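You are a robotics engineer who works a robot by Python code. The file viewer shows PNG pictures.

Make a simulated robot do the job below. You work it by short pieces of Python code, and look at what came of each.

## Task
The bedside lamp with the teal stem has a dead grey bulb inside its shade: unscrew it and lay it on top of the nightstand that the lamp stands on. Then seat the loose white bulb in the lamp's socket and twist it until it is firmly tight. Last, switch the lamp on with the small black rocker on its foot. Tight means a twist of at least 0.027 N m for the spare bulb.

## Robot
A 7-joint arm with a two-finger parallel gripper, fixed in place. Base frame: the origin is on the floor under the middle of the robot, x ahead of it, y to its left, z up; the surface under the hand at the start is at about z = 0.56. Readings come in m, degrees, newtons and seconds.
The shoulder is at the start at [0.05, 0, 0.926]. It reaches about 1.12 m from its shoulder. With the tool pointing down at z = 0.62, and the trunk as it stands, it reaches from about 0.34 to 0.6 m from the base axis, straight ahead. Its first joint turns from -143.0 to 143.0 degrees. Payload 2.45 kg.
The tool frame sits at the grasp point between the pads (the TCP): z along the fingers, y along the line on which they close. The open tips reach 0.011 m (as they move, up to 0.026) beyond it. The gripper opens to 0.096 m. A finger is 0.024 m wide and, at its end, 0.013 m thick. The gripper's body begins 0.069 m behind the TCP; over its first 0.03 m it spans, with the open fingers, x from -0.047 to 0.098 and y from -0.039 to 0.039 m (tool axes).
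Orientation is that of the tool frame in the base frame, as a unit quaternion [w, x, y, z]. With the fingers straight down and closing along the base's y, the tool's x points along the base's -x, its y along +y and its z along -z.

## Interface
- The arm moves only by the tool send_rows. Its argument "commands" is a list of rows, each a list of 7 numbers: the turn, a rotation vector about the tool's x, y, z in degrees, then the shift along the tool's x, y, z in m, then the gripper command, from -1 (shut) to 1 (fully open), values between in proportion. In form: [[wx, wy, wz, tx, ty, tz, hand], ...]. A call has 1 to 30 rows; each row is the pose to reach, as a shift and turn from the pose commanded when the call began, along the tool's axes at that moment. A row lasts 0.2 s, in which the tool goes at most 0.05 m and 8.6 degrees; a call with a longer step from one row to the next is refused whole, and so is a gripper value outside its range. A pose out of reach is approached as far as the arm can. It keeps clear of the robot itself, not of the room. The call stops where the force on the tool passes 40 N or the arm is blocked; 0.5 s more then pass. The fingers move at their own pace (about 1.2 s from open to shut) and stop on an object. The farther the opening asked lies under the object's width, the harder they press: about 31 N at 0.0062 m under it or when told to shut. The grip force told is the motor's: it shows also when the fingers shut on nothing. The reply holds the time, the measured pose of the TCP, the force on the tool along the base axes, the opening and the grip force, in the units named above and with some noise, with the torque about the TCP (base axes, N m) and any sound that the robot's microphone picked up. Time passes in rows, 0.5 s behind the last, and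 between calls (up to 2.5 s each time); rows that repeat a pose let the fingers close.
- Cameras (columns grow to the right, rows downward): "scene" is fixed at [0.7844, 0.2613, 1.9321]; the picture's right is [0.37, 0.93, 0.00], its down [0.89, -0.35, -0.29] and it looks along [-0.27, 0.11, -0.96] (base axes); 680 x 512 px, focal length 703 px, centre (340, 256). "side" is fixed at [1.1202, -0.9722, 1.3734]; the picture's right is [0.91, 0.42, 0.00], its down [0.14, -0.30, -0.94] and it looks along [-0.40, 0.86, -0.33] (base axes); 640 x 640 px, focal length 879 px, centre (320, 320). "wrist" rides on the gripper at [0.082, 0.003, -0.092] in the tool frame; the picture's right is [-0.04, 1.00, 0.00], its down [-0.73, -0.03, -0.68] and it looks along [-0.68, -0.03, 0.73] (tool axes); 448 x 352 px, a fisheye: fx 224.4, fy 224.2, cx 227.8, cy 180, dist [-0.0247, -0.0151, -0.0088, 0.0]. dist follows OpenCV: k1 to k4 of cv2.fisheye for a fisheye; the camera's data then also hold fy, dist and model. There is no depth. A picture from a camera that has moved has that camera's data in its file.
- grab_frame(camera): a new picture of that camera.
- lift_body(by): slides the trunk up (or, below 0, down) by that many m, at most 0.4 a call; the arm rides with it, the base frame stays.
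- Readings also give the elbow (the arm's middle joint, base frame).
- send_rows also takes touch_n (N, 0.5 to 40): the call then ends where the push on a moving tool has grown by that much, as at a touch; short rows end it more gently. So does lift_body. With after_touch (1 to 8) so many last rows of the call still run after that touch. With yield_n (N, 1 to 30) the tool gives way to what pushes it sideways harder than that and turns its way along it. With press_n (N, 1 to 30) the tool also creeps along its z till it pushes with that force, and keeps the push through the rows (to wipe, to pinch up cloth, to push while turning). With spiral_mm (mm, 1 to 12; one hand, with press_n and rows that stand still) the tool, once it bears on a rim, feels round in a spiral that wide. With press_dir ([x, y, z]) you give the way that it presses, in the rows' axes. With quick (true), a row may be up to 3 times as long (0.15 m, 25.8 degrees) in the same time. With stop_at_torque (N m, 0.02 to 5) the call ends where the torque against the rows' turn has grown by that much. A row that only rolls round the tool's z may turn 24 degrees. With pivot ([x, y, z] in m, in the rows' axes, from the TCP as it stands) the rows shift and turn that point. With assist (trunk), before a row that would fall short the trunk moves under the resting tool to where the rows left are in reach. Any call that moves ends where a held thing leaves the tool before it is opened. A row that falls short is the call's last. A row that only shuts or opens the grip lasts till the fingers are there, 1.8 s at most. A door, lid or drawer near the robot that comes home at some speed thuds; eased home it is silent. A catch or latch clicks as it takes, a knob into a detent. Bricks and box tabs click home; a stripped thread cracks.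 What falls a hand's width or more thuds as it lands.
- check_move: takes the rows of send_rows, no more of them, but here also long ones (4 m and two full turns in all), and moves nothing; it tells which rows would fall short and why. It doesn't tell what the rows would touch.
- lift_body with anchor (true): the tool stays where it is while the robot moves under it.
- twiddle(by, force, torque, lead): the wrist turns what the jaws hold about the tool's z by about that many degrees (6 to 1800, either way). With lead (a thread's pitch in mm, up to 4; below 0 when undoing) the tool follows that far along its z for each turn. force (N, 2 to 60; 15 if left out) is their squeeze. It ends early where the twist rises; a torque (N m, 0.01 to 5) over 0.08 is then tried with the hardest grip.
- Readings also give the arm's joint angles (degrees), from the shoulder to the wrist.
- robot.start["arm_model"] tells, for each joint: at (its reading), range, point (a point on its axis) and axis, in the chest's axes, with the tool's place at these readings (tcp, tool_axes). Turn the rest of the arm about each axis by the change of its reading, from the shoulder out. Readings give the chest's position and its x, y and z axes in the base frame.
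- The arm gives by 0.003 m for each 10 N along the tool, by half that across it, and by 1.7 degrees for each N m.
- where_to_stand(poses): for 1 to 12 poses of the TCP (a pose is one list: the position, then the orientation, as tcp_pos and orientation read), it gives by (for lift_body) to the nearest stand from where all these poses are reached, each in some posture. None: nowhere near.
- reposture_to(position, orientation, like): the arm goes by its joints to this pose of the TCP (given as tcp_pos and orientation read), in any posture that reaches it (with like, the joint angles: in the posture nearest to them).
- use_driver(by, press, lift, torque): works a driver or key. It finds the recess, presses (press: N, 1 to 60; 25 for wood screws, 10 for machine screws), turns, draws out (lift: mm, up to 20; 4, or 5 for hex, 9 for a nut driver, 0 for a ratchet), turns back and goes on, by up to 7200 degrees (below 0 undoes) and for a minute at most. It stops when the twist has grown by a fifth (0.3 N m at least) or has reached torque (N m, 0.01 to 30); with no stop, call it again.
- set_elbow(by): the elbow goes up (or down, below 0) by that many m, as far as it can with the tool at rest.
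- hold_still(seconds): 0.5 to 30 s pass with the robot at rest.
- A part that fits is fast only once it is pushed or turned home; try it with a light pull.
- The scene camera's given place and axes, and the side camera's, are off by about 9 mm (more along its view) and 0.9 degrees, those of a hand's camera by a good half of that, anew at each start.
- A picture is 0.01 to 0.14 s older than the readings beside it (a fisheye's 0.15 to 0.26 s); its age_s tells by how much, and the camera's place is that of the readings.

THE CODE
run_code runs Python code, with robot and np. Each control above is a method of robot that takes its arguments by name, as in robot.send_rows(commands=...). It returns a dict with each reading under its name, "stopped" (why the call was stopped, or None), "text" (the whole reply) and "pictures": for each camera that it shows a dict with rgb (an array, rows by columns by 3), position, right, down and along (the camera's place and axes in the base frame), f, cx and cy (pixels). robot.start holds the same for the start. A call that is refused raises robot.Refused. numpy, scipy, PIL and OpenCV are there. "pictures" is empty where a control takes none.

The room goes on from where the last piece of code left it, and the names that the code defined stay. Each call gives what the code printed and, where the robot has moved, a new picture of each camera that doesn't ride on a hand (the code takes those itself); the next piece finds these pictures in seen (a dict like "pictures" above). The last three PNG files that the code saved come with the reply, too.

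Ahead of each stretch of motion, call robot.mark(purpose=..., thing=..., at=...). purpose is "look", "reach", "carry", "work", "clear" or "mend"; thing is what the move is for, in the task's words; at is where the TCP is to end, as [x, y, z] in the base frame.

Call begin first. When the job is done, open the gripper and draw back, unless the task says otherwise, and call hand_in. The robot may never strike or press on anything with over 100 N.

Request:
begin()

```text
The code runs in /workdir/runs/start0.
time_s: 0.0
tcp_pos: [0.6217, 0.123, 1.0955]
orientation: [0.0, 0.001, 1.0, 0.0]
wrist_force: [-0.3, 0.1, -0.3]
ft_torque: [-0.02, 0.01, 0.0]
width: 0.0962
grasp_force: 0.0
joint angles: [-27.1, 12.4, 9.9, 12.1, -15.7, 30.8, 14.1]
elbow: [0.398, 0.0693, 1.395]
trunk travel left (down, up): [-0.586, 0.054]
chest position: [-0.0004, 0.0009, 1.0103]
chest axes: [[1.0, 0.0, 0.0], [0.0, 1.0, -0.0001], [0.0, 0.0001, 1.0]]
at 0 s; pictures: scene, side
```

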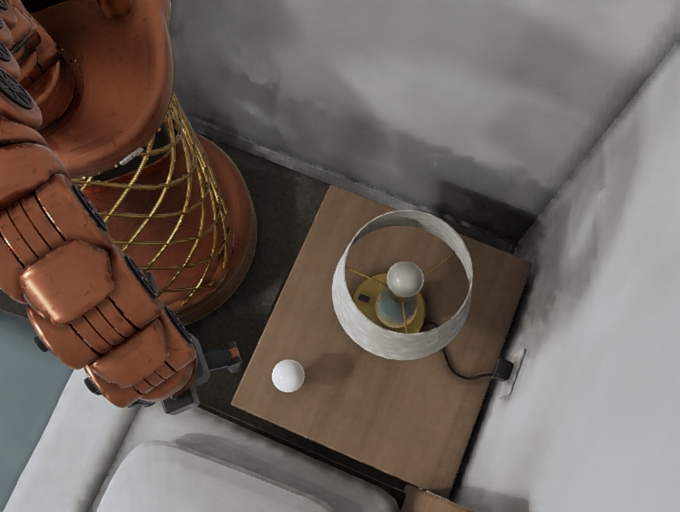

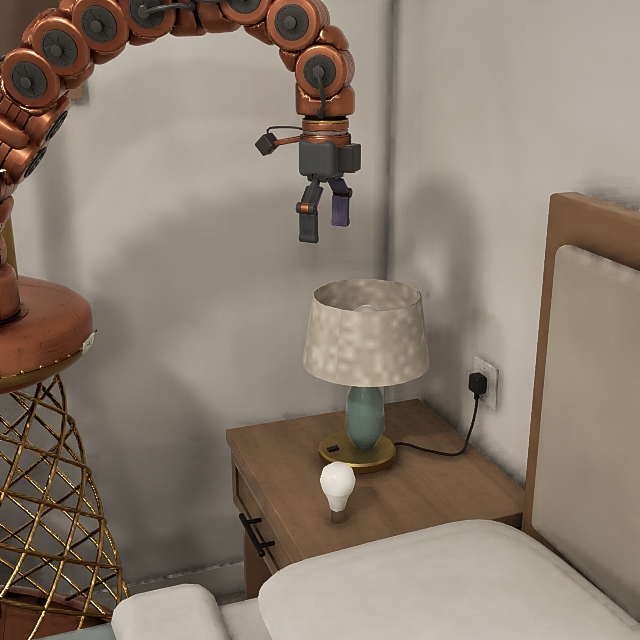

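```python
import numpy as np, json
from PIL import Image
print(robot.start.keys())
for k,v in robot.start.items():
    if k not in('pictures',): print(k, v)
P={}
for c in ['scene','side','wrist']:
    r=robot.grab_frame(camera=c)
    P[c]=r['pictures'][c]
    print(c,{k:v for k,v in P[c].items() if k!='rgb'})
def crop(p,box,s,name):
    im=Image.fromarray(np.asarray(p['rgb']).astype(np.uint8)).crop(box)
    im=im.resize((int(im.width*s),int(im.height*s)),Image.BICUBIC); im.save(name)
crop(P['scene'],(220,170,540,470),3.5,'a.png')
crop(P['side'],(220,260,520,570),3.5,'b.png')
crop(P['wrist'],(0,0,448,352),2.5,'c.png')
```

```text
dict_keys(['stopped', 'text', 'time_s', 'tcp_pos', 'orientation', 'wrist_force', 'ft_torque', 'width', 'grasp_force', 'joint angles', 'elbow', 'trunk travel left (down, up)', 'chest position', 'chest axes', 'pictures', 'arm_model'])
stopped None
text time_s: 0.0
tcp_pos: [0.6217, 0.123, 1.0955]
orientation: [0.0, 0.001, 1.0, 0.0]
wrist_force: [-0.3, 0.1, -0.3]
ft_torque: [-0.02, 0.01, 0.0]
width: 0.0962
grasp_force: 0.0
joint angles: [-27.1, 12.4, 9.9, 12.1, -15.7, 30.8, 14.1]
elbow: [0.398, 0.0693, 1.395]
trunk travel left (down, up): [-0.586, 0.054]
chest position: [-0.0004, 0.0009, 1.0103]
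chest axes: [[1.0, 0.0, 0.0], [0.0, 1.0, -0.0001], [0.0, 0.0001, 1.0]]
time_s 0.0
tcp_pos [0.6217, 0.123, 1.0955]
orientation [0.0, 0.001, 1.0, 0.0]
wrist_force [-0.3, 0.1, -0.3]
ft_torque [-0.02, 0.01, 0.0]
width 0.0962
grasp_force 0.0
joint angles [-27.1, 12.4, 9.9, 12.1, -15.7, 30.8, 14.1]
elbow [0.398, 0.0693, 1.395]
trunk travel left (down, up) [-0.586, 0.054]
chest position [-0.0004, 0.0009, 1.0103]
chest axes [[1.0, 0.0, 0.0], [0.0, 1.0, -0.0001], [0.0, 0.0001, 1.0]]
arm_model {'at': [-27.1, 12.4, 9.9, 12.12, -15.66, 30.85, 14.11], 'range': [[-141.0, 141.0], [-24.0, 37.0], [-36.0, 36.0], [-17.0, 37.0], [-164.0, 164.0], [-39.0, 39.0], [-172.0, 172.0]], 'point': [[0.05, -0.0001, -0.0849], [0.0893, 0.02, 0.1314], [0.1693, 0.0474, 0.2416], [0.3994, 0.0672, 0.3835], [0.4669, 0.0842, 0.3865], [0.621, 0.1229, 0.2963], [0.6209, 0.1229, 0.2363]], 'axis': [[0.0, 0.0001, -1.0], [-1.3665, 2.6707, 0.0003], [1.4181, 0.7257, -1.2093], [-0.9851, 3.7235, 1.0794], [0.9689, 0.2436, 0.0439], [-0.7316, 2.9094, 0.0003], [-0.0004, 0.0, -1.0]], 'slides': [False, False, False, False, False, False, False], 'tcp': [0.6209, 0.1229, 0.0847], 'tool_axes': [[-1.0, -0.0001, 0.0004], [-0.0001, 1.0, 0.0], [-0.0004, 0.0, -1.0]]}
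scene {'position': array([0.7844, 0.2613, 1.9321]), 'right': array([0.3695, 0.9292, 0.    ]), 'down': array([ 0.8905, -0.3542, -0.2856]), 'along': array([-0.2653,  0.1055, -0.9584]), 'f': 703.4, 'cx': 340.0, 'cy': 256.0, 'age_s': 0.024}
side {'position': array([ 1.1202, -0.9722,  1.3734]), 'right': array([0.9073, 0.4205, 0.    ]), 'down': array([ 0.1377, -0.297 , -0.9449]), 'along': array([-0.3974,  0.8573, -0.3273]), 'f': 879.2, 'cx': 320.0, 'cy': 320.0, 'age_s': 0.046}
wrist {'position': array([0.5396, 0.1257, 1.1875]), 'right': array([ 3.960e-02,  9.992e-01, -3.000e-04]), 'down': array([ 0.7332, -0.0289,  0.6794]), 'along': array([ 0.6789, -0.0272, -0.7338]), 'f': 224.4, 'cx': 227.8, 'cy': 180.0, 'fy': 224.2, 'dist': array([-0.0247, -0.0151, -0.0088,  0.    ]), 'model': 'fisheye', 'age_s': 0.174}
at 0 s; pictures: a.png, b.png, c.png
```

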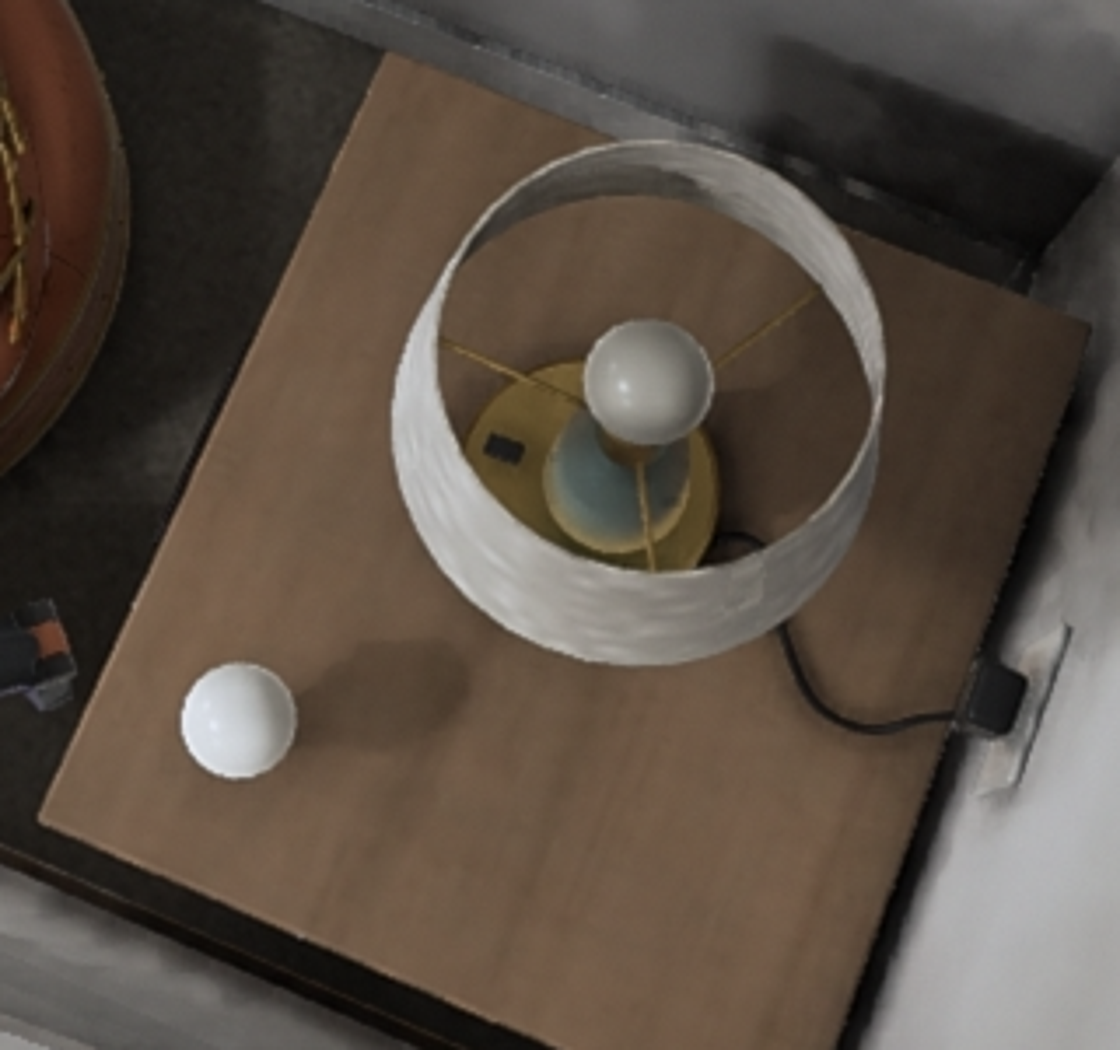

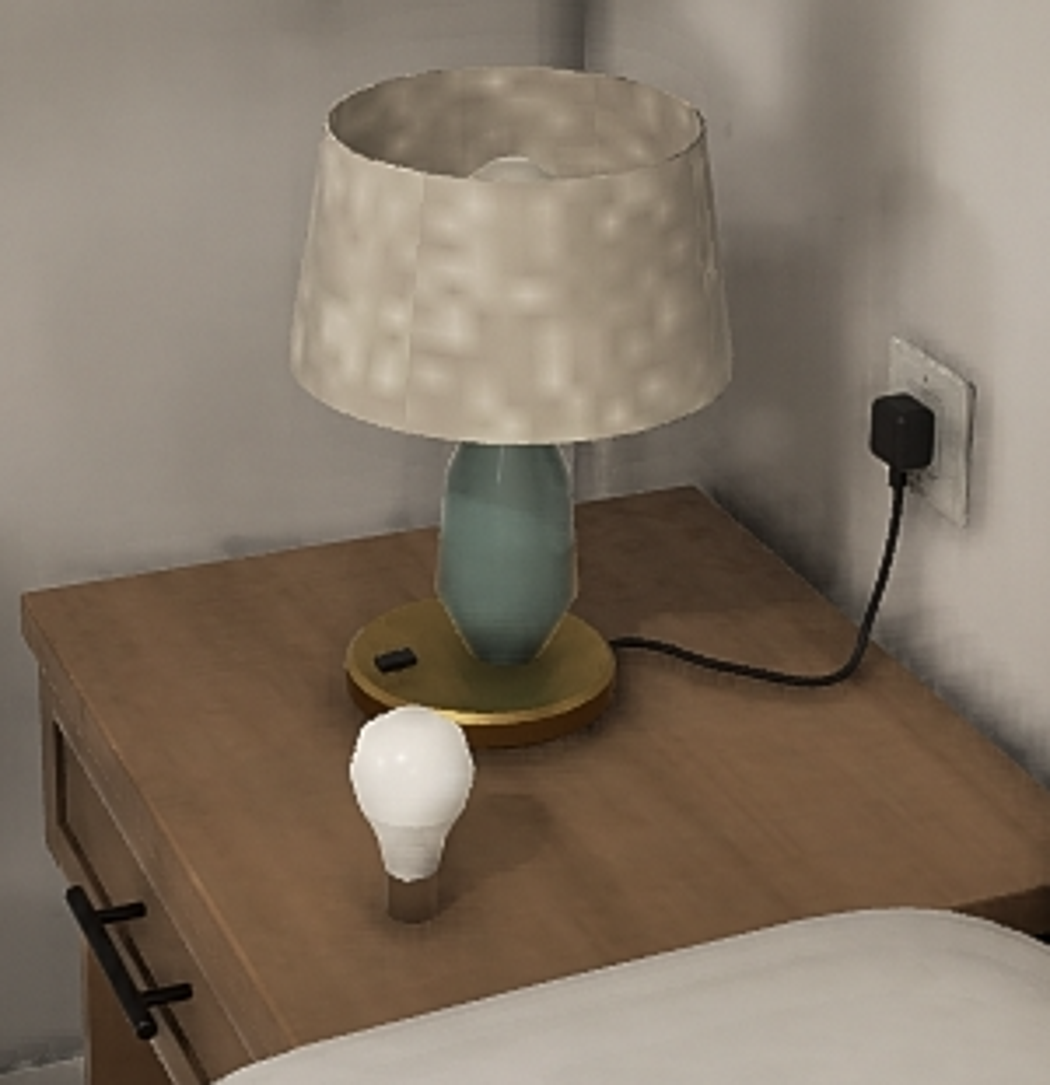

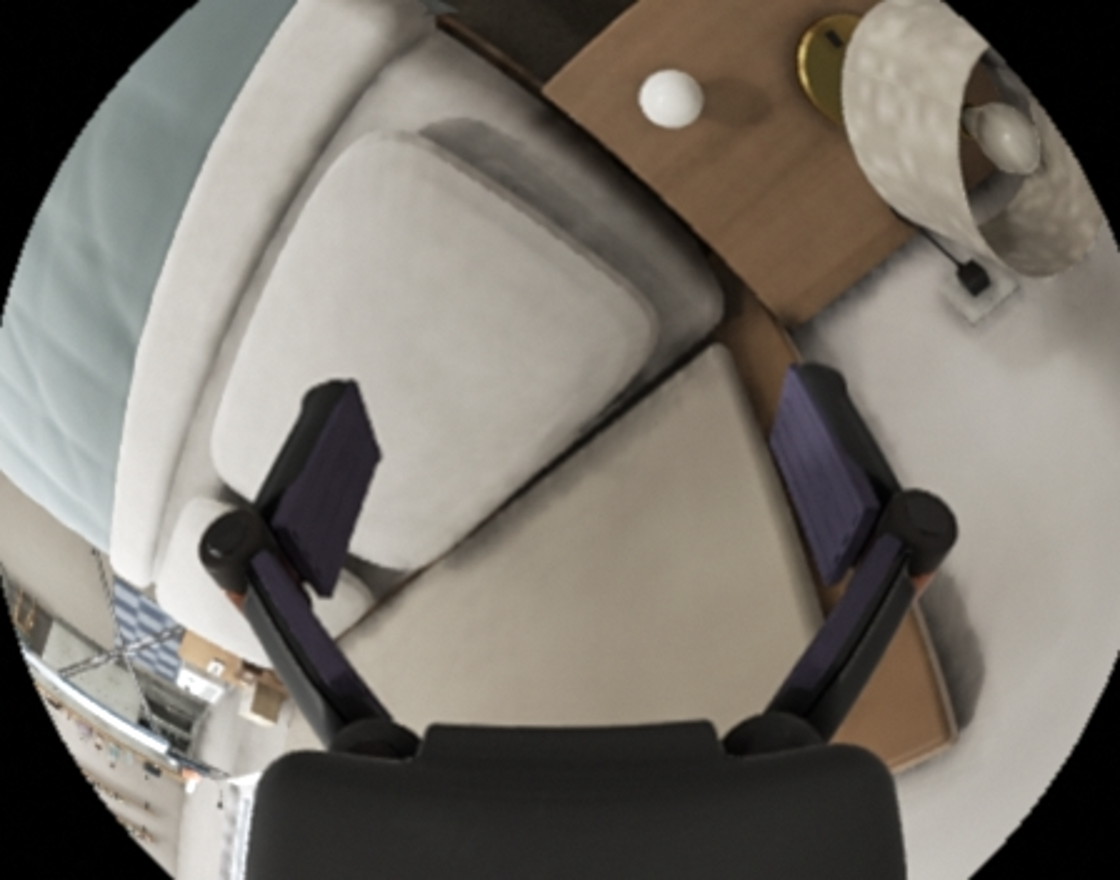

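```python
import cv2
from scipy.spatial.transform import Rotation as Rot
from scipy.optimize import least_squares
def ray(p,u,v):
    if p.get('model')=='fisheye':
        K=np.array([[p['f'],0,p['cx']],[0,p['fy'],p['cy']],[0,0,1]])
        xd=(u-p['cx'])/p['f']; yd=(v-p['cy'])/p['fy']; td=np.hypot(xd,yd); k=p['dist']
        t=td
        for i in range(30):
            f=t*(1+k[0]*t**2+k[1]*t**4+k[2]*t**6+k[3]*t**8)-td
            df=1+3*k[0]*t**2+5*k[1]*t**4+7*k[2]*t**6+9*k[3]*t**8
            t-=f/df
        s=np.sin(t)/max(td,1e-9)
        d=np.array([xd*s,yd*s,np.cos(t)])
    else:
        d=np.array([(u-p['cx'])/p['f'],(v-p['cy'])/p['f'],1.])
    w=d[0]*np.array(p['right'])+d[1]*np.array(p['down'])+d[2]*np.array(p['along'])
    return np.array(p['position']),w/np.linalg.norm(w)
def proj(p,X):
    X=np.atleast_2d(X)-np.array(p['position'])
    x=X@np.array(p['right']);y=X@np.array(p['down']);z=X@np.array(p['along'])
    if p.get('model')=='fisheye':
        r=np.hypot(x,y);t=np.arctan2(r,z);k=p['dist']
        td=t*(1+k[0]*t**2+k[1]*t**4+k[2]*t**6+k[3]*t**8)
        return np.stack([p['cx']+p['f']*td*x/r,p['cy']+p['fy']*td*y/r],1)
    return np.stack([p['cx']+p['f']*x/z,p['cy']+p['f']*y/z],1)
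def tri(rs):
    A=np.zeros((3,3));b=np.zeros(3)
    for o,d in rs:
        M=np.eye(3)-np.outer(d,d);A+=M;b+=M@o
    X=np.linalg.solve(A,b)
    return X,[float(np.linalg.norm(np.cross(X-o,d)).round(4)) for o,d in rs]
def onz(p,u,v,z):
    o,d=ray(p,u,v);return o+d*(z-o[2])/d[2]
np.set_printoptions(precision=4,suppress=True)
sc=lambda x,y:(220+x/3.5-.5,170+y/3.5-.5)
sd=lambda x,y:(220+x/3.5-.5,260+y/3.5-.5)
wr=lambda x,y:(x/2.5-.5,y/2.5-.5)
S,D,W=P['scene'],P['side'],P['wrist']
print('white',tri([ray(S,*sc(239,720)),ray(D,*sd(412,768))]),tri([ray(S,*sc(239,720)),ray(D,*sd(412,768)),ray(W,*wr(671,98))]))
print('grey',tri([ray(S,*sc(649,382)),ray(D,*sd(514,215))]),tri([ray(S,*sc(649,382)),ray(D,*sd(514,215)),ray(W,*wr(1011,139))]))
print('rocker',tri([ray(S,*sc(504,448)),ray(D,*sd(396,659))]),tri([ray(S,*sc(504,448)),ray(D,*sd(396,659)),ray(W,*wr(835,38))]))
print('corner back-left',tri([ray(S,*sc(387,54)),ray(D,*sd(22,594))]))
print('corner back-right',tri([ray(S,*sc(1090,322)),ray(D,*sd(694,486))]))
print('corner front',tri([ray(S,*sc(39,820)),ray(W,*wr(543,92))]))
for q in [(387,54),(1090,322),(39,820),(838,1040)]: print(onz(S,*sc(*q),0.56))
```

```text
white (array([0.5986, 0.2299, 0.636 ]), [0.0034, 0.0034]) (array([0.5994, 0.2245, 0.6375]), [0.0071, 0.0027, 0.0068])
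grey (array([0.5524, 0.464 , 0.837 ]), [0.0029, 0.0029]) (array([0.5523, 0.4636, 0.8364]), [0.003, 0.0028, 0.0011])
rocker (array([0.5048, 0.4202, 0.5847]), [0.0029, 0.0029]) (array([0.5052, 0.4165, 0.5842]), [0.0052, 0.0031, 0.0055])
corner back-left (array([0.2481, 0.4497, 0.5577]), [0.0033, 0.0033])
corner back-right (array([0.5572, 0.7692, 0.5569]), [0.001, 0.001])
corner front (array([0.5998, 0.0989, 0.5337]), [0.0069, 0.0069])
[0.2523 0.4505 0.56  ]
[0.5587 0.7683 0.56  ]
[0.6016 0.1085 0.56  ]
[0.8683 0.467  0.56  ]
at 0 s; pictures: none, as the robot has not moved
```

```python
from PIL import ImageDraw
def avg(cam,n=6):
    ps=[robot.grab_frame(camera=cam)['pictures'][cam] for i in range(n)]
    p=dict(ps[-1]);p['rgb']=np.mean([np.asarray(q['rgb'],float) for q in ps],0)
    for k in ['position','right','down','along']: p[k]=np.mean([q[k] for q in ps],0)
    return p
S=avg('scene');D=avg('side');W0=avg('wrist')
def gcrop(p,box,s,name,step=10,pts=None,gamma=1):
    a=np.clip(np.asarray(p['rgb'],float),0,255)
    a=255*(a/255)**gamma
    im=Image.fromarray(a.astype(np.uint8)).crop(box)
    im=im.resize((int(im.width*s),int(im.height*s)),Image.BICUBIC)
    d=ImageDraw.Draw(im)
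    if step:
        for x in range((box[0]//step+1)*step,box[2],step):
            X=(x-box[0]+.5)*s; d.line([(X,0),(X,8)],fill=(255,255,0)); d.text((X+2,8),str(x),fill=(255,255,0))
        for y in range((box[1]//step+1)*step,box[3],step):
            Y=(y-box[1]+.5)*s; d.line([(0,Y),(8,Y)],fill=(255,255,0)); d.text((10,Y-4),str(y),fill=(255,255,0))
    if pts is not None:
        for u,v in pts:
            X=(u-box[0]+.5)*s;Y=(v-box[1]+.5)*s; d.ellipse([X-1.2,Y-1.2,X+1.2,Y+1.2],fill=(255,0,0))
    im.save(name)
gcrop(D,(240,100,380,255),7,'a.png')
gcrop(D,(305,420,405,530),10,'b.png')
gcrop(S,(140,320,320,430),6,'c.png',gamma=0.6)
print(robot.grab_frame(camera='side')['text'])
```

```text
taken
at 0 s; pictures: a.png, b.png, c.png
```

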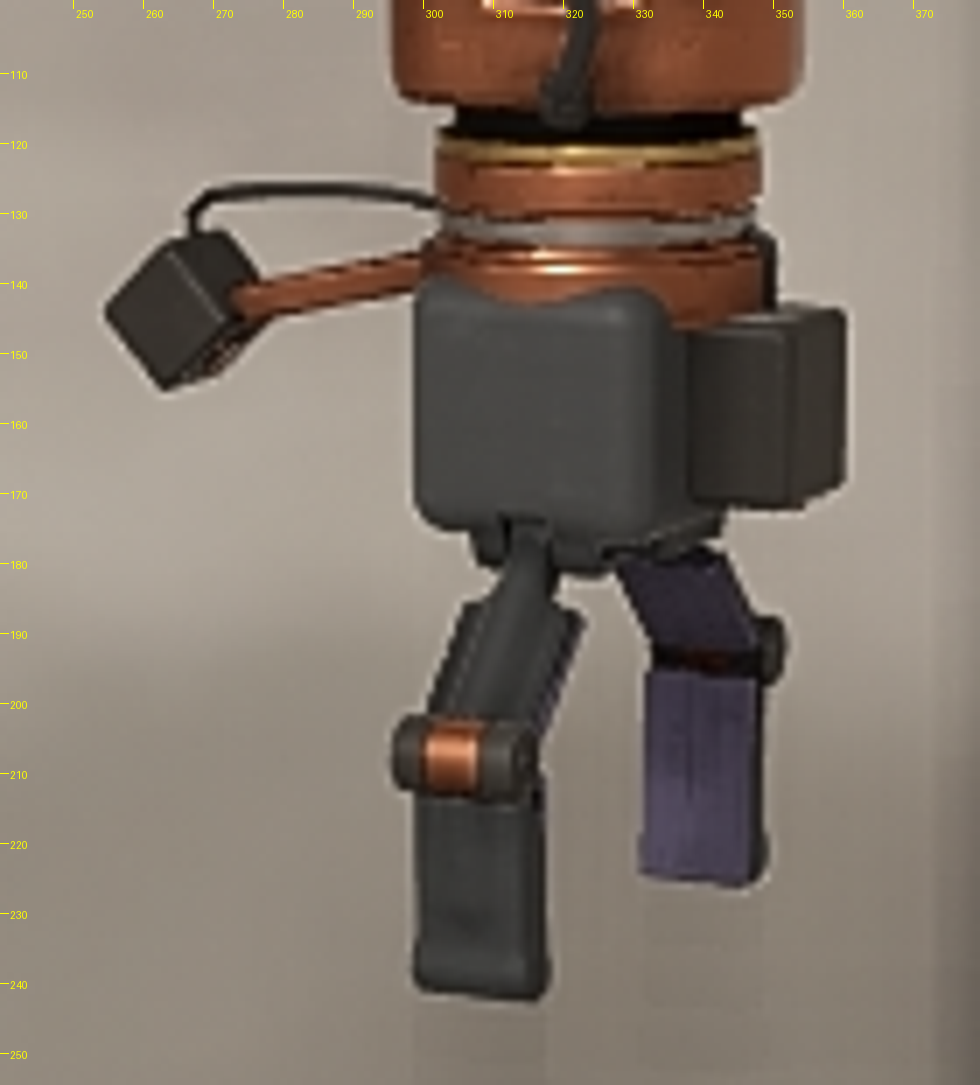

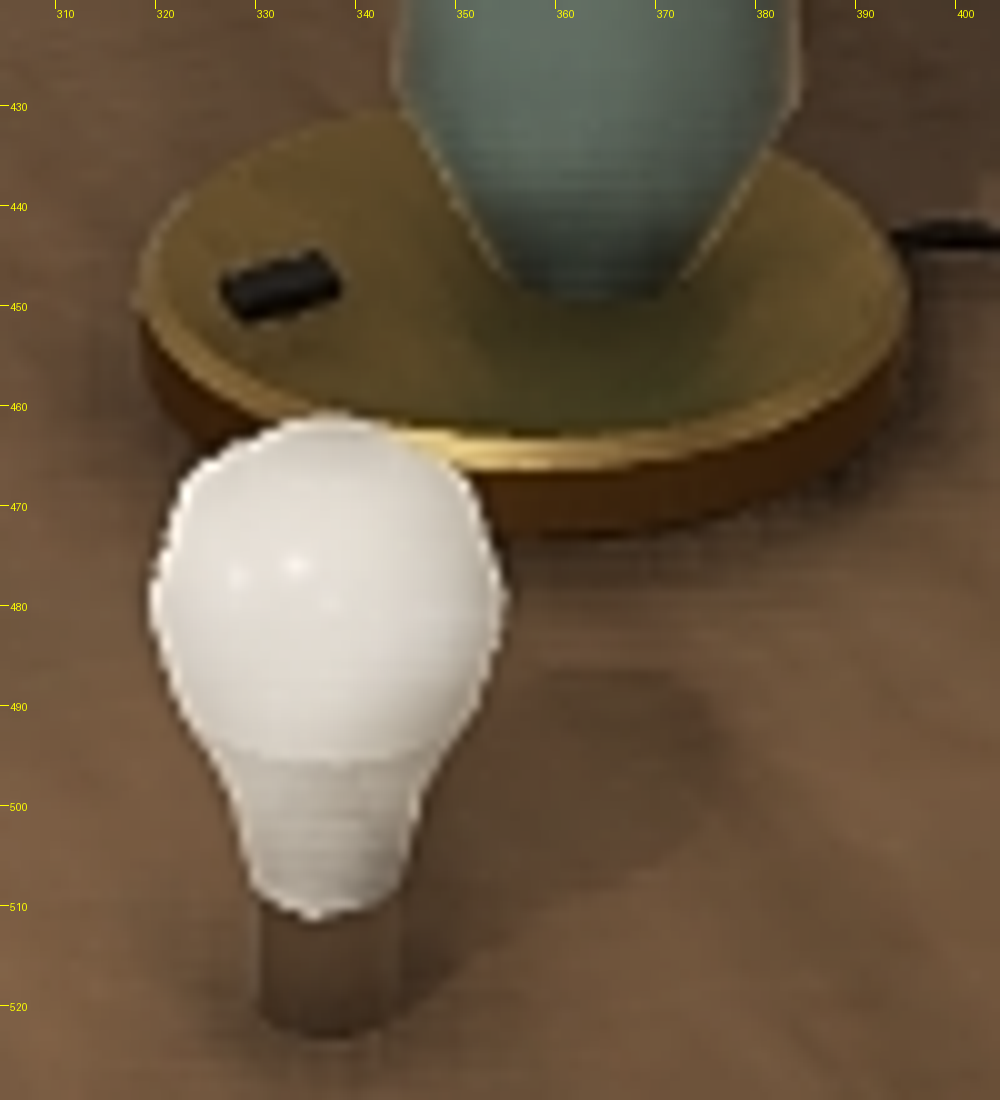

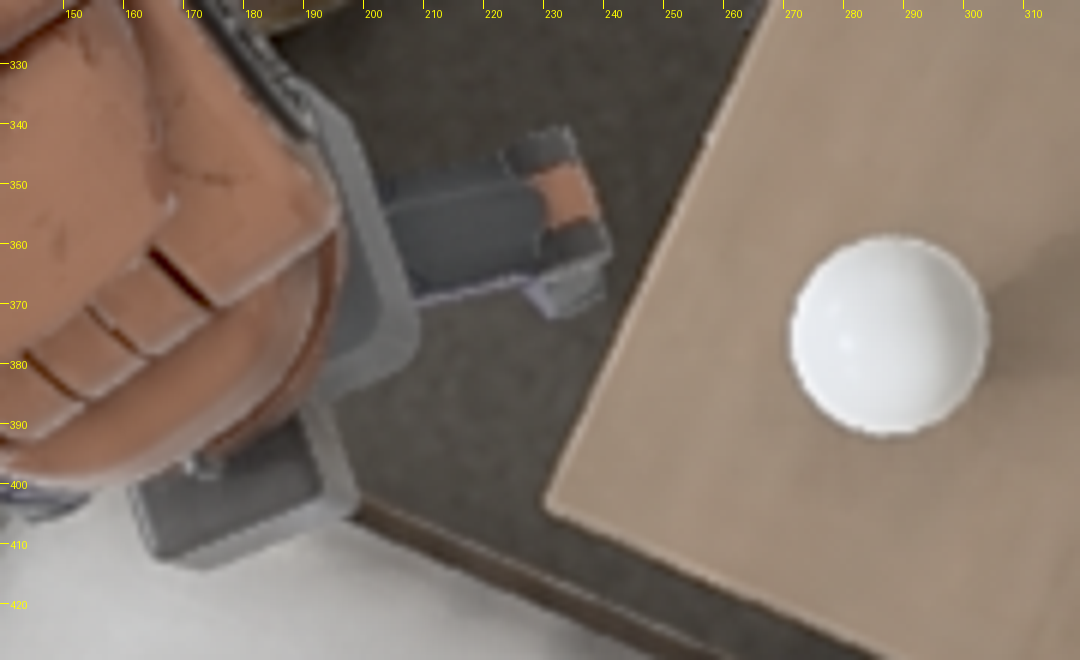

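```python
def Rq(q): return Rot.from_quat([q[1],q[2],q[3],q[0]]).as_matrix()
def qR(R):
    q=Rot.from_matrix(R).as_quat(); return [q[3],q[0],q[1],q[2]]
tcp0=np.array(robot.start['tcp_pos']);R0=Rq(robot.start['orientation'])
def fingerpts(t,R,w,ztip=0.011):
    L=[]
    for sy in (-1,1):
        for sx in (-1,1):
            for z in (ztip,ztip-0.04):
                L.append(t+R@np.array([sx*0.012,sy*w/2,z]))
    return np.array(L)
F=fingerpts(tcp0,R0,0.0962)
print(proj(D,F),proj(S,F),proj(W0,F))
gcrop(D,(280,170,370,255),10,'a.png',pts=proj(D,F))
gcrop(W0,(60,120,400,320),3.4,'b.png',step=20,pts=proj(W0,F),gamma=0.6)
gcrop(D,(295,270,440,400),7,'c.png')
```

```text
[[319.1151 242.1317]
 [319.1052 212.9208]
 [303.1186 240.3142]
 [302.9316 211.3199]
 [347.3424 227.3992]
 [347.6277 199.9525]
 [332.166  225.8093]
 [332.2919 198.5542]] [[146.6007 402.835 ]
 [137.267  399.8053]
 [140.6726 383.7888]
 [131.1293 379.8714]
 [223.5833 372.7797]
 [218.0354 368.3558]
 [217.1479 354.1856]
 [211.3394 348.9173]] [[155.6512 180.6348]
 [140.2155 231.3229]
 [146.1202 150.7434]
 [124.0376 201.6058]
 [304.1122 176.5451]
 [320.8359 227.2467]
 [311.2083 145.7262]
 [334.5129 196.2692]]
at 0 s; pictures: a.png, b.png, c.png
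```

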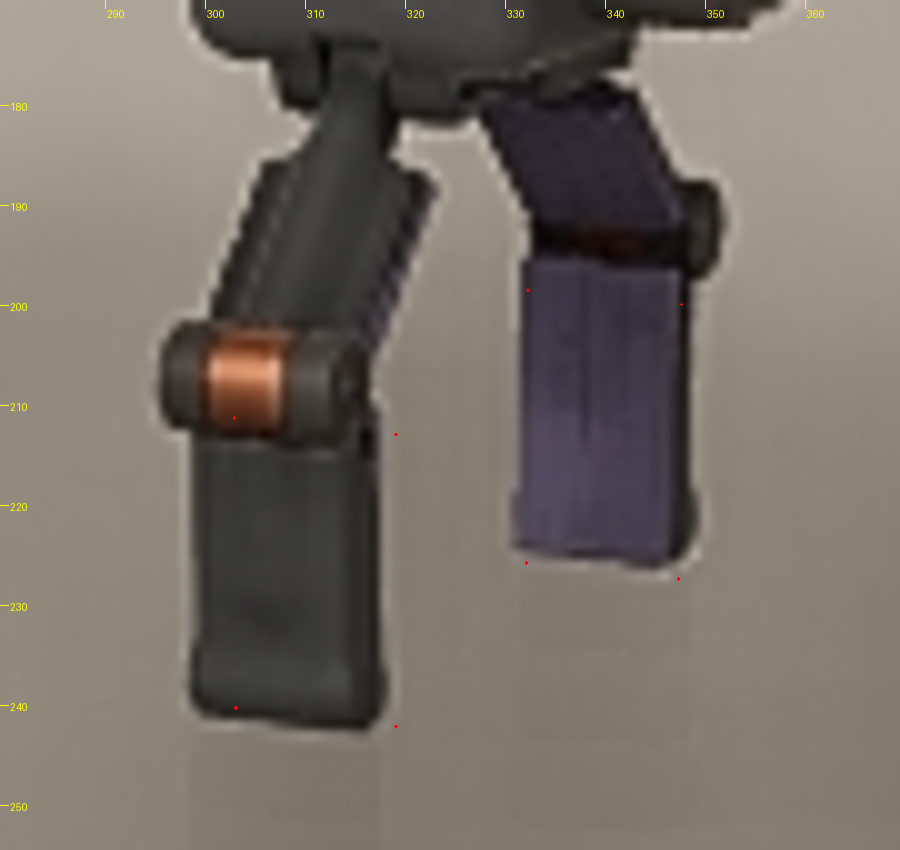

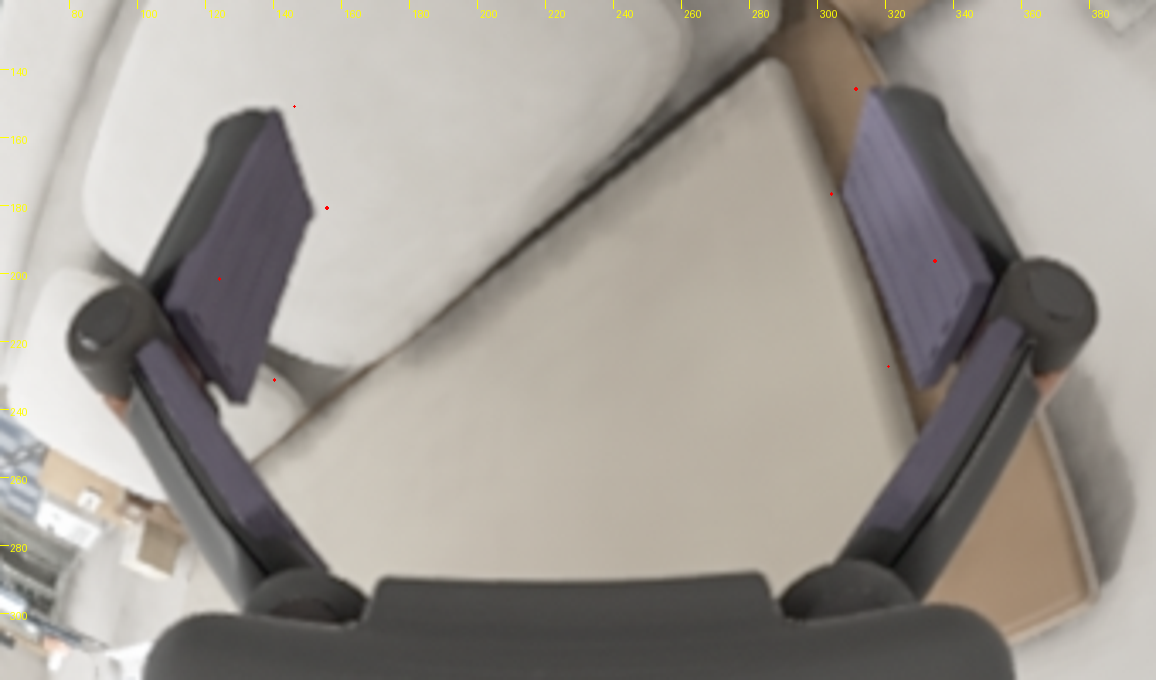

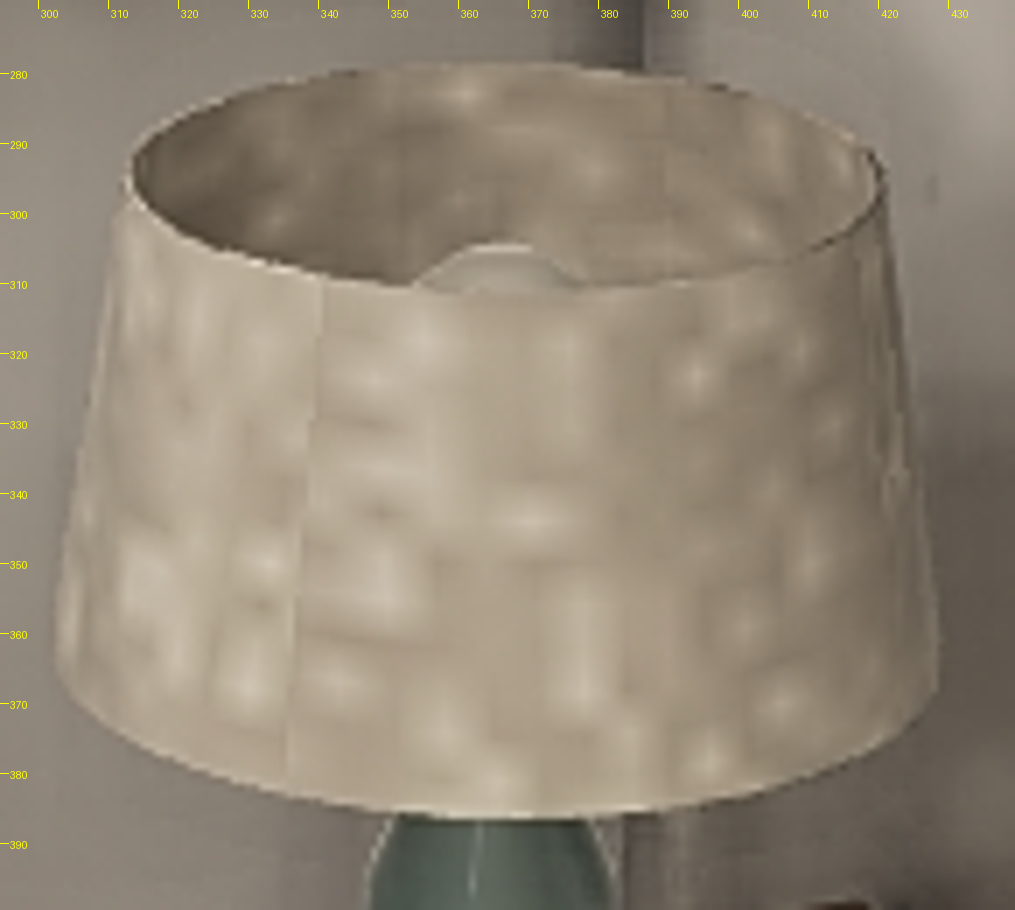

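```python
def circ(c,r,n=360):
    a=np.linspace(0,2*np.pi,n);return np.array(c)+r*np.stack([np.cos(a),np.sin(a),0*a],1)
def fitcirc(obs,x0):
    def res(x):
        out=[]
        for p,pts in obs:
            C=proj(p,circ(x[:3],x[3],3000))
            for q in pts: out.append(np.min(np.linalg.norm(C-q,axis=1)))
        return out
    r=least_squares(res,x0,diff_step=1e-3);return r.x,np.round(r.fun,1)
s7=lambda x,y:(295+x/7-.5,270+y/7-.5)
top=fitcirc([(D,[s7(*q) for q in [(128,178),(887,178),(505,62),(505,293),(300,273),(760,267),(270,95),(740,92)]]),(S,[sc(*q) for q in [(438,340),(660,140),(884,350),(650,572),(500,505),(810,510),(500,202),(820,200)]])],[.55,.46,.89,.1]);print('top',top)
bot=fitcirc([(D,[s7(*q) for q in [(55,655),(939,665),(500,819),(200,770),(800,772)]]),(S,[sc(*q) for q in [(391,425),(640,665),(470,595),(790,615),(640,196),(520,222),(760,235)]])],[.55,.46,.76,.11]);print('bot',bot)
s10=lambda x,y:(305+x/10-.5,420+y/10-.5)
foot=fitcirc([(D,[s10(*q) for q in [(137,290),(912,295),(530,470),(780,430),(250,410)]]),(S,[sc(*q) for q in [(467,445),(580,361),(719,490),(510,385),(698,560)]])],[.54,.45,.58,.07]);print('foot',foot)
print('stem base',onz(D,*s10(585,268),foot[0][2]+.004))
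def Rdown(yaw):
    return Rot.from_euler('z',yaw,degrees=True).as_matrix()@np.diag([-1.,1,-1])
for yaw in (0,45):
    poses=[[.552,.464,.836]+qR(Rdown(yaw)),[.552,.464,1.0]+qR(Rdown(yaw)),[.599,.228,.638]+qR(Rdown(yaw)),[.70,.38,.6]+qR(Rdown(yaw))]
    for p in poses: print(yaw,p[:3],robot.where_to_stand(poses=[p])['text'])
    print(robot.where_to_stand(poses=poses))
```

```text
top (array([0.5524, 0.4656, 0.8883, 0.0987]), array([2.2, 1.1, 1. , 0.2, 0.4, 0.8, 0.2, 0.2, 1.1, 1.1, 0.4, 1.2, 0.9,
       1.1, 1.5, 1.3]))
bot (array([0.5532, 0.4631, 0.7568, 0.1181]), array([2.3, 1.7, 0.1, 0.6, 1.6, 0.5, 0.9, 0.9, 2. , 0.4, 1.2, 0.1]))
foot (array([0.5402, 0.4595, 0.5723, 0.0733]), array([3. , 0.5, 0.4, 0.9, 0.6, 1. , 1.5, 0.2, 1.2, 1.1]))
stem base [0.5465 0.4656 0.5763]
0 [0.552, 0.464, 0.836] by: 0.0
0 [0.552, 0.464, 1.0] by: 0.0
0 [0.599, 0.228, 0.638] by: 0.0
0 [0.7, 0.38, 0.6] by: None
{'stopped': None, 'text': 'by: None', 'by': None, 'pictures': {}}
45 [0.552, 0.464, 0.836] by: 0.0
45 [0.552, 0.464, 1.0] by: 0.0
45 [0.599, 0.228, 0.638] by: 0.0
45 [0.7, 0.38, 0.6] by: None
{'stopped': None, 'text': 'by: None', 'by': None, 'pictures': {}}
at 0 s; pictures: scene, side
```

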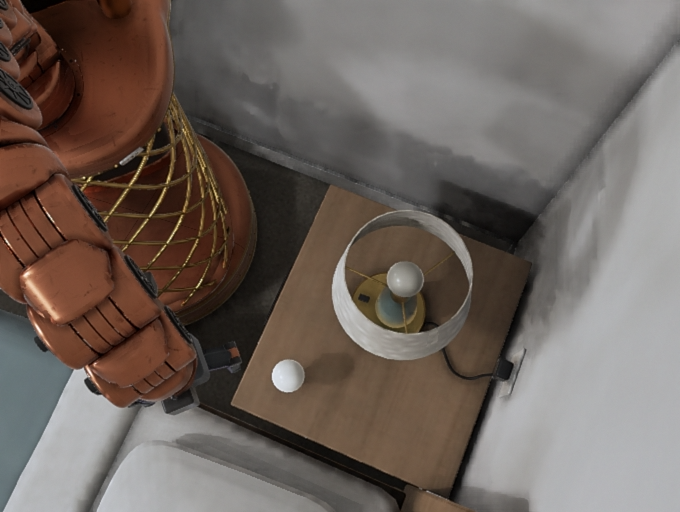

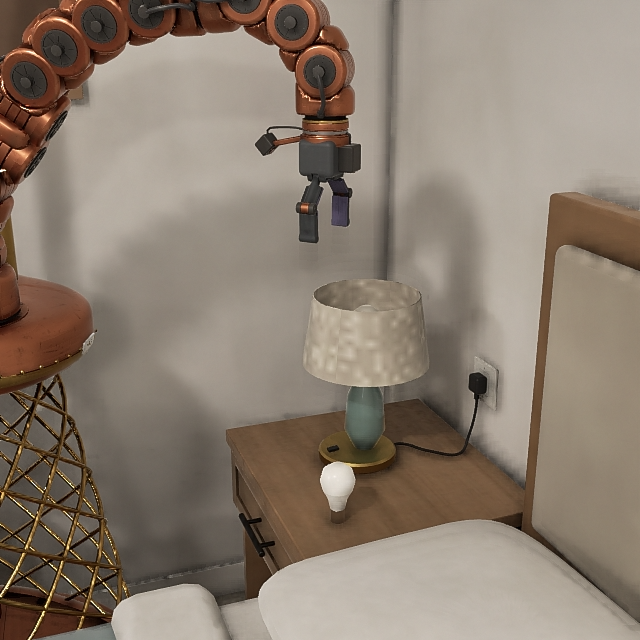

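```python
gcrop(W0,(75,140,175,250),9,'a.png',gamma=0.6)
gcrop(W0,(290,135,390,245),9,'b.png',gamma=0.6)
gcrop(W0,(200,0,448,150),4.5,'c.png',step=20)
for p in [(.684,.309),(.67,.30),(.66,.29),(.70,.32),(.35,.47)]:
    print(p,[robot.where_to_stand(poses=[[p[0],p[1],z]+qR(Rdown(40))])['by'] for z in (.635,.75,1.0)])
```

```text
(0.684, 0.309) [0.0, 0.0, 0.0]
(0.67, 0.3) [0.0, 0.0, 0.0]
(0.66, 0.29) [0.0, 0.0, 0.0]
(0.7, 0.32) [0.0, 0.0, None]
(0.35, 0.47) [0.0, 0.0, 0.0]
at 0 s; pictures: scene, side, a.png, b.png, c.png
```

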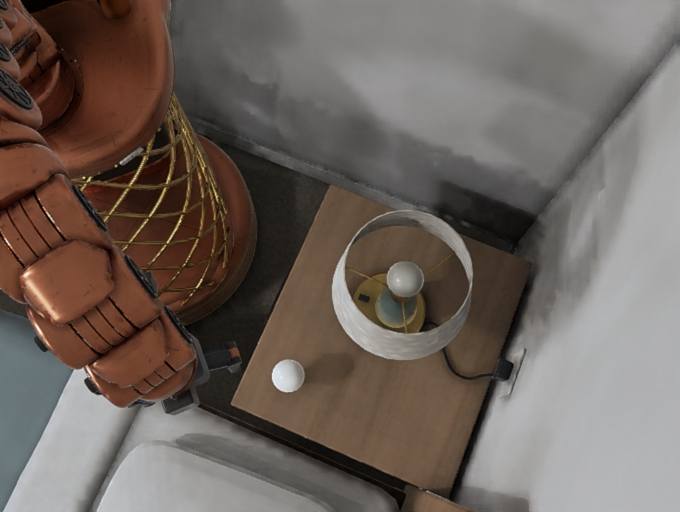

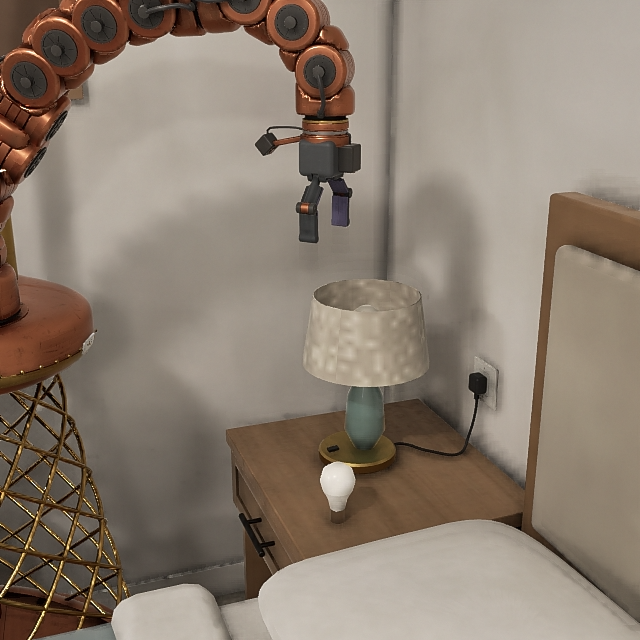

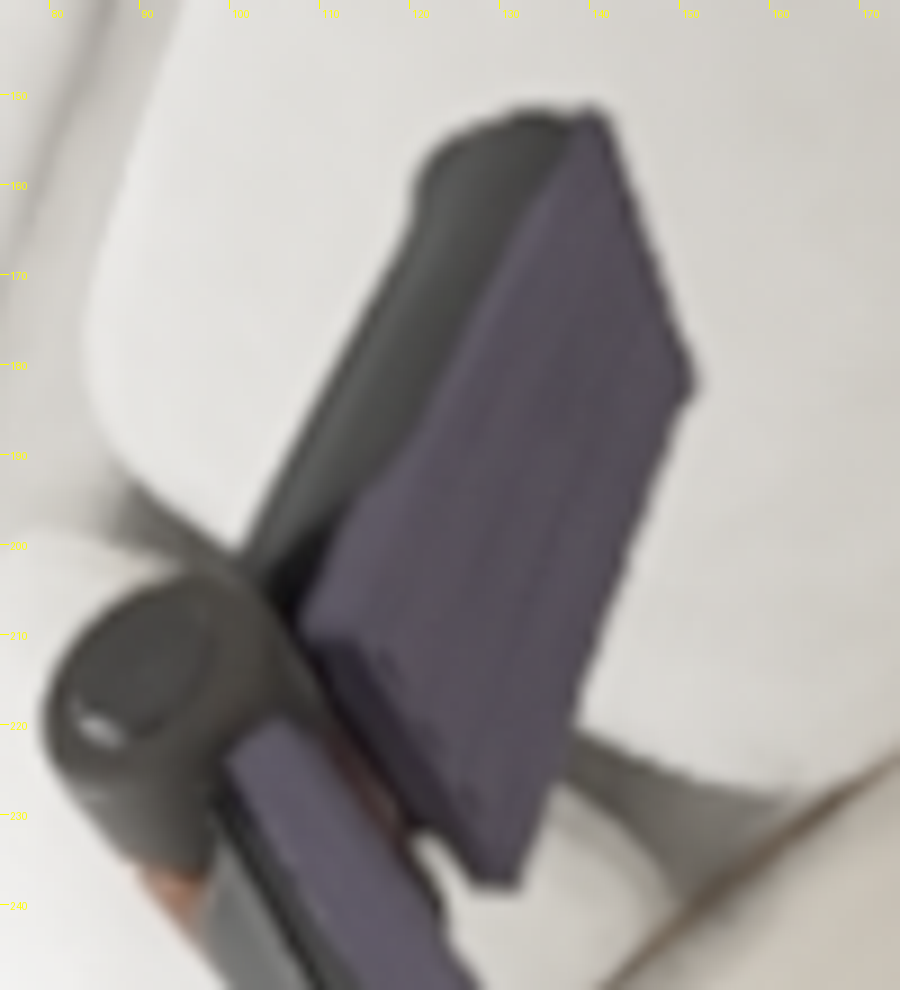

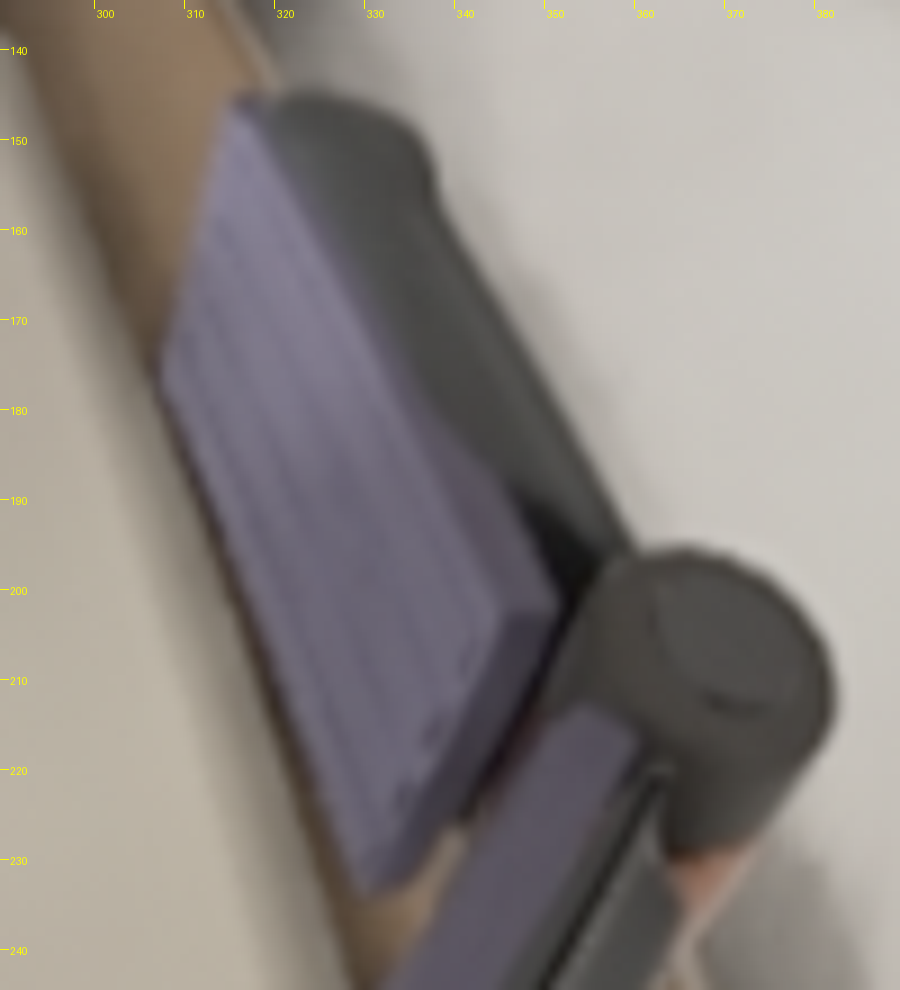

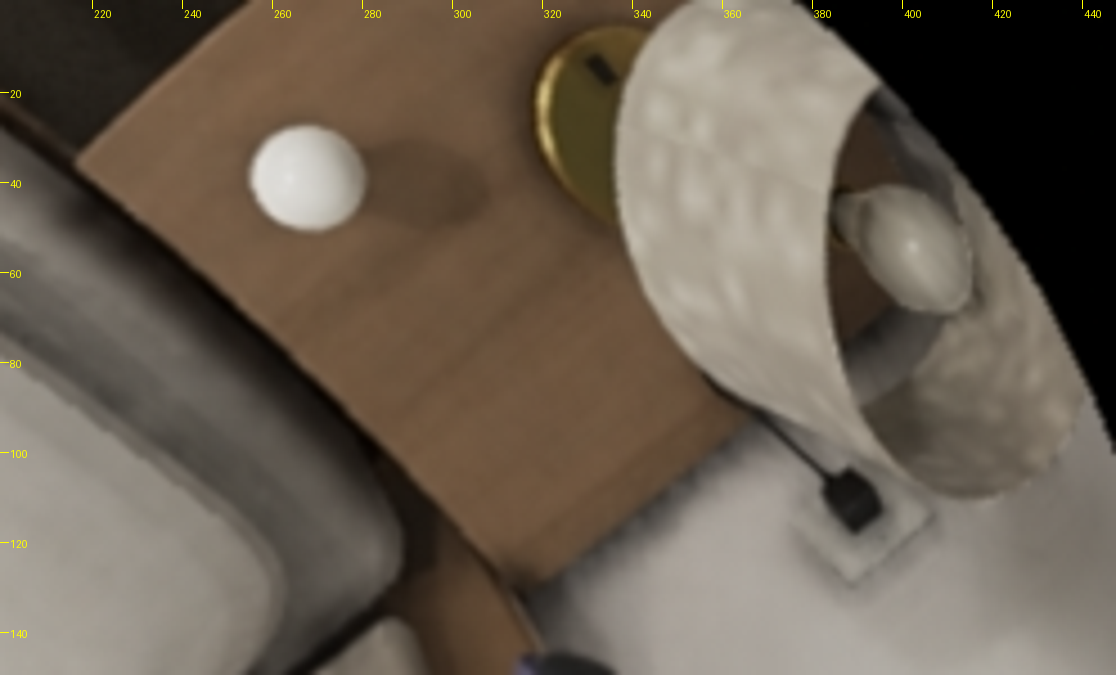

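```python
la=lambda x,y:(75+x/9-.5,140+y/9-.5); lb=lambda x,y:(290+x/9-.5,135+y/9-.5)
padpx=np.array([la(607,105),la(700,385),la(358,640),la(520,893),lb(232,95),lb(157,375),lb(508,610),lb(362,897)])
camT=R0.T@(W0['position']-tcp0); camR=R0.T@np.stack([W0['right'],W0['down'],W0['along']],1)
print(camT,camR)
def wcam(t,R,x):
    Rc=R@camR@Rot.from_rotvec(x[3:6]).as_matrix()
    return dict(position=t+R@(camT+x[:3]),right=Rc[:,0],down=Rc[:,1],along=Rc[:,2],f=W0['f'],fy=W0['fy'],cx=W0['cx'],cy=W0['cy'],dist=W0['dist'],model='fisheye')
def padpts(g,zt,zb,hw):
    return np.array([[sx*hw,sy*g/2,z] for sy in(-1,1) for z in (zt,zb) for sx in (1,-1)])
def res(x):
    c=wcam(np.zeros(3),np.eye(3),x)
    return np.r_[(proj(c,padpts(*x[6:10]))-padpx).ravel()/0.5,x[:3]/0.003,x[3:6]/0.006,(x[6]-.0962)/.002,(x[7]-.011)/.001,(x[9]-.012)/.001]
r=least_squares(res,np.r_[np.zeros(6),.0962,.011,-.032,.012]);print(r.x,r.fun,np.sqrt(np.diag(np.linalg.inv(r.jac.T@r.jac))))
xw=r.x.copy()
from scipy.spatial.transform import Slerp
cmd={'p':tcp0.copy(),'R':R0.copy(),'g':1.0}
def rows_from(poses):
    out=[]
    for p,R,g in poses:
        w=Rot.from_matrix(cmd['R'].T@R).as_rotvec(degrees=True); t=cmd['R'].T@(np.array(p)-cmd['p'])
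        out.append([*map(float,w),*map(float,t),float(g)])
    return out
def path(wps,R1=None,g=None,v=0.04,dr=7.0,n=None,rs=(0,1),smooth=0.04,ease=True):
    pts=[cmd['p']]+[np.array(w,float) for w in wps]
    Q=[pts[0]]
    for i in range(1,len(pts)-1):
        a,b,c=pts[i-1:i+2]; s=min(smooth,np.linalg.norm(a-b)/2,np.linalg.norm(c-b)/2)
        A=b+(a-b)/np.linalg.norm(a-b)*s;C=b+(c-b)/np.linalg.norm(c-b)*s
        for t in np.linspace(0,1,12): Q.append((1-t)**2*A+2*t*(1-t)*b+t*t*C)
    Q.append(pts[-1]);Q=np.array(Q)
    L=np.r_[0,np.cumsum(np.linalg.norm(np.diff(Q,axis=0),axis=1)+1e-9)]
    R1=cmd['R'] if R1 is None else R1; g=cmd['g'] if g is None else g
    ang=np.degrees(Rot.from_matrix(cmd['R'].T@R1).magnitude())/(rs[1]-rs[0])
    k=1.25 if ease else 1
    if n is None: n=max(2,int(np.ceil(k*max(L[-1]/v,ang/dr))))
    sl=Slerp([0,1],Rot.from_matrix([cmd['R'],R1]))
    out=[]
    for i in range(1,n+1):
        t=i/n
        s=(t*t/0.4 if t<.2 else (t-.1 if t<.8 else .8-(1-t)**2/.4))/.8 if ease else t
        p=np.array([np.interp(s*L[-1],L,Q[:,j]) for j in range(3)])
        out.append((p,sl(float(np.clip((s-rs[0])/(rs[1]-rs[0]),0,1))).as_matrix(),g))
    return out
def sync(r):
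    cmd['p']=np.array(r['tcp_pos']);cmd['R']=Rq(r['orientation'])
last={}
def go(poses,**kw):
    r=robot.send_rows(commands=rows_from(poses),**kw)
    cmd['p'],cmd['R'],cmd['g']=np.array(poses[-1][0]),poses[-1][1],poses[-1][2]
    if r['stopped'] or 'press_n' in kw or 'yield_n' in kw: sync(r)
    last['r']=r
    print(r['text']);return r
def chk(poses): print(robot.check_move(commands=rows_from(poses))['text'])
pl=path([[.552,.464,1.0],[.552,.464,.94]],Rdown(40),smooth=.06)
print(len(pl));chk(pl+[([.552,.464,.836],Rdown(40),1)])
```

```text
[ 0.0821  0.0025 -0.092 ] [[-0.0376 -0.7333 -0.679 ]
 [ 0.9993 -0.0274 -0.0258]
 [ 0.0003 -0.6794  0.7338]]
[-0.0042 -0.0005  0.0021  0.0136  0.0026  0.0062  0.0988  0.0108 -0.0333
  0.0117] [-1.0727 -0.1747 -1.7741 -1.7569  1.024  -1.2774  1.3512  2.4425  0.7491
 -0.6643  2.8641 -0.2277 -2.2278  0.8921 -0.7231  0.0915 -1.401  -0.1742
  0.7033  2.2652  0.4366  1.0351  1.284  -0.2344 -0.2829] [0.0013 0.0006 0.0017 0.0045 0.0044 0.0018 0.0015 0.001  0.0011 0.0002]
13
every row is in reach
at 0 s; pictures: scene, side
```

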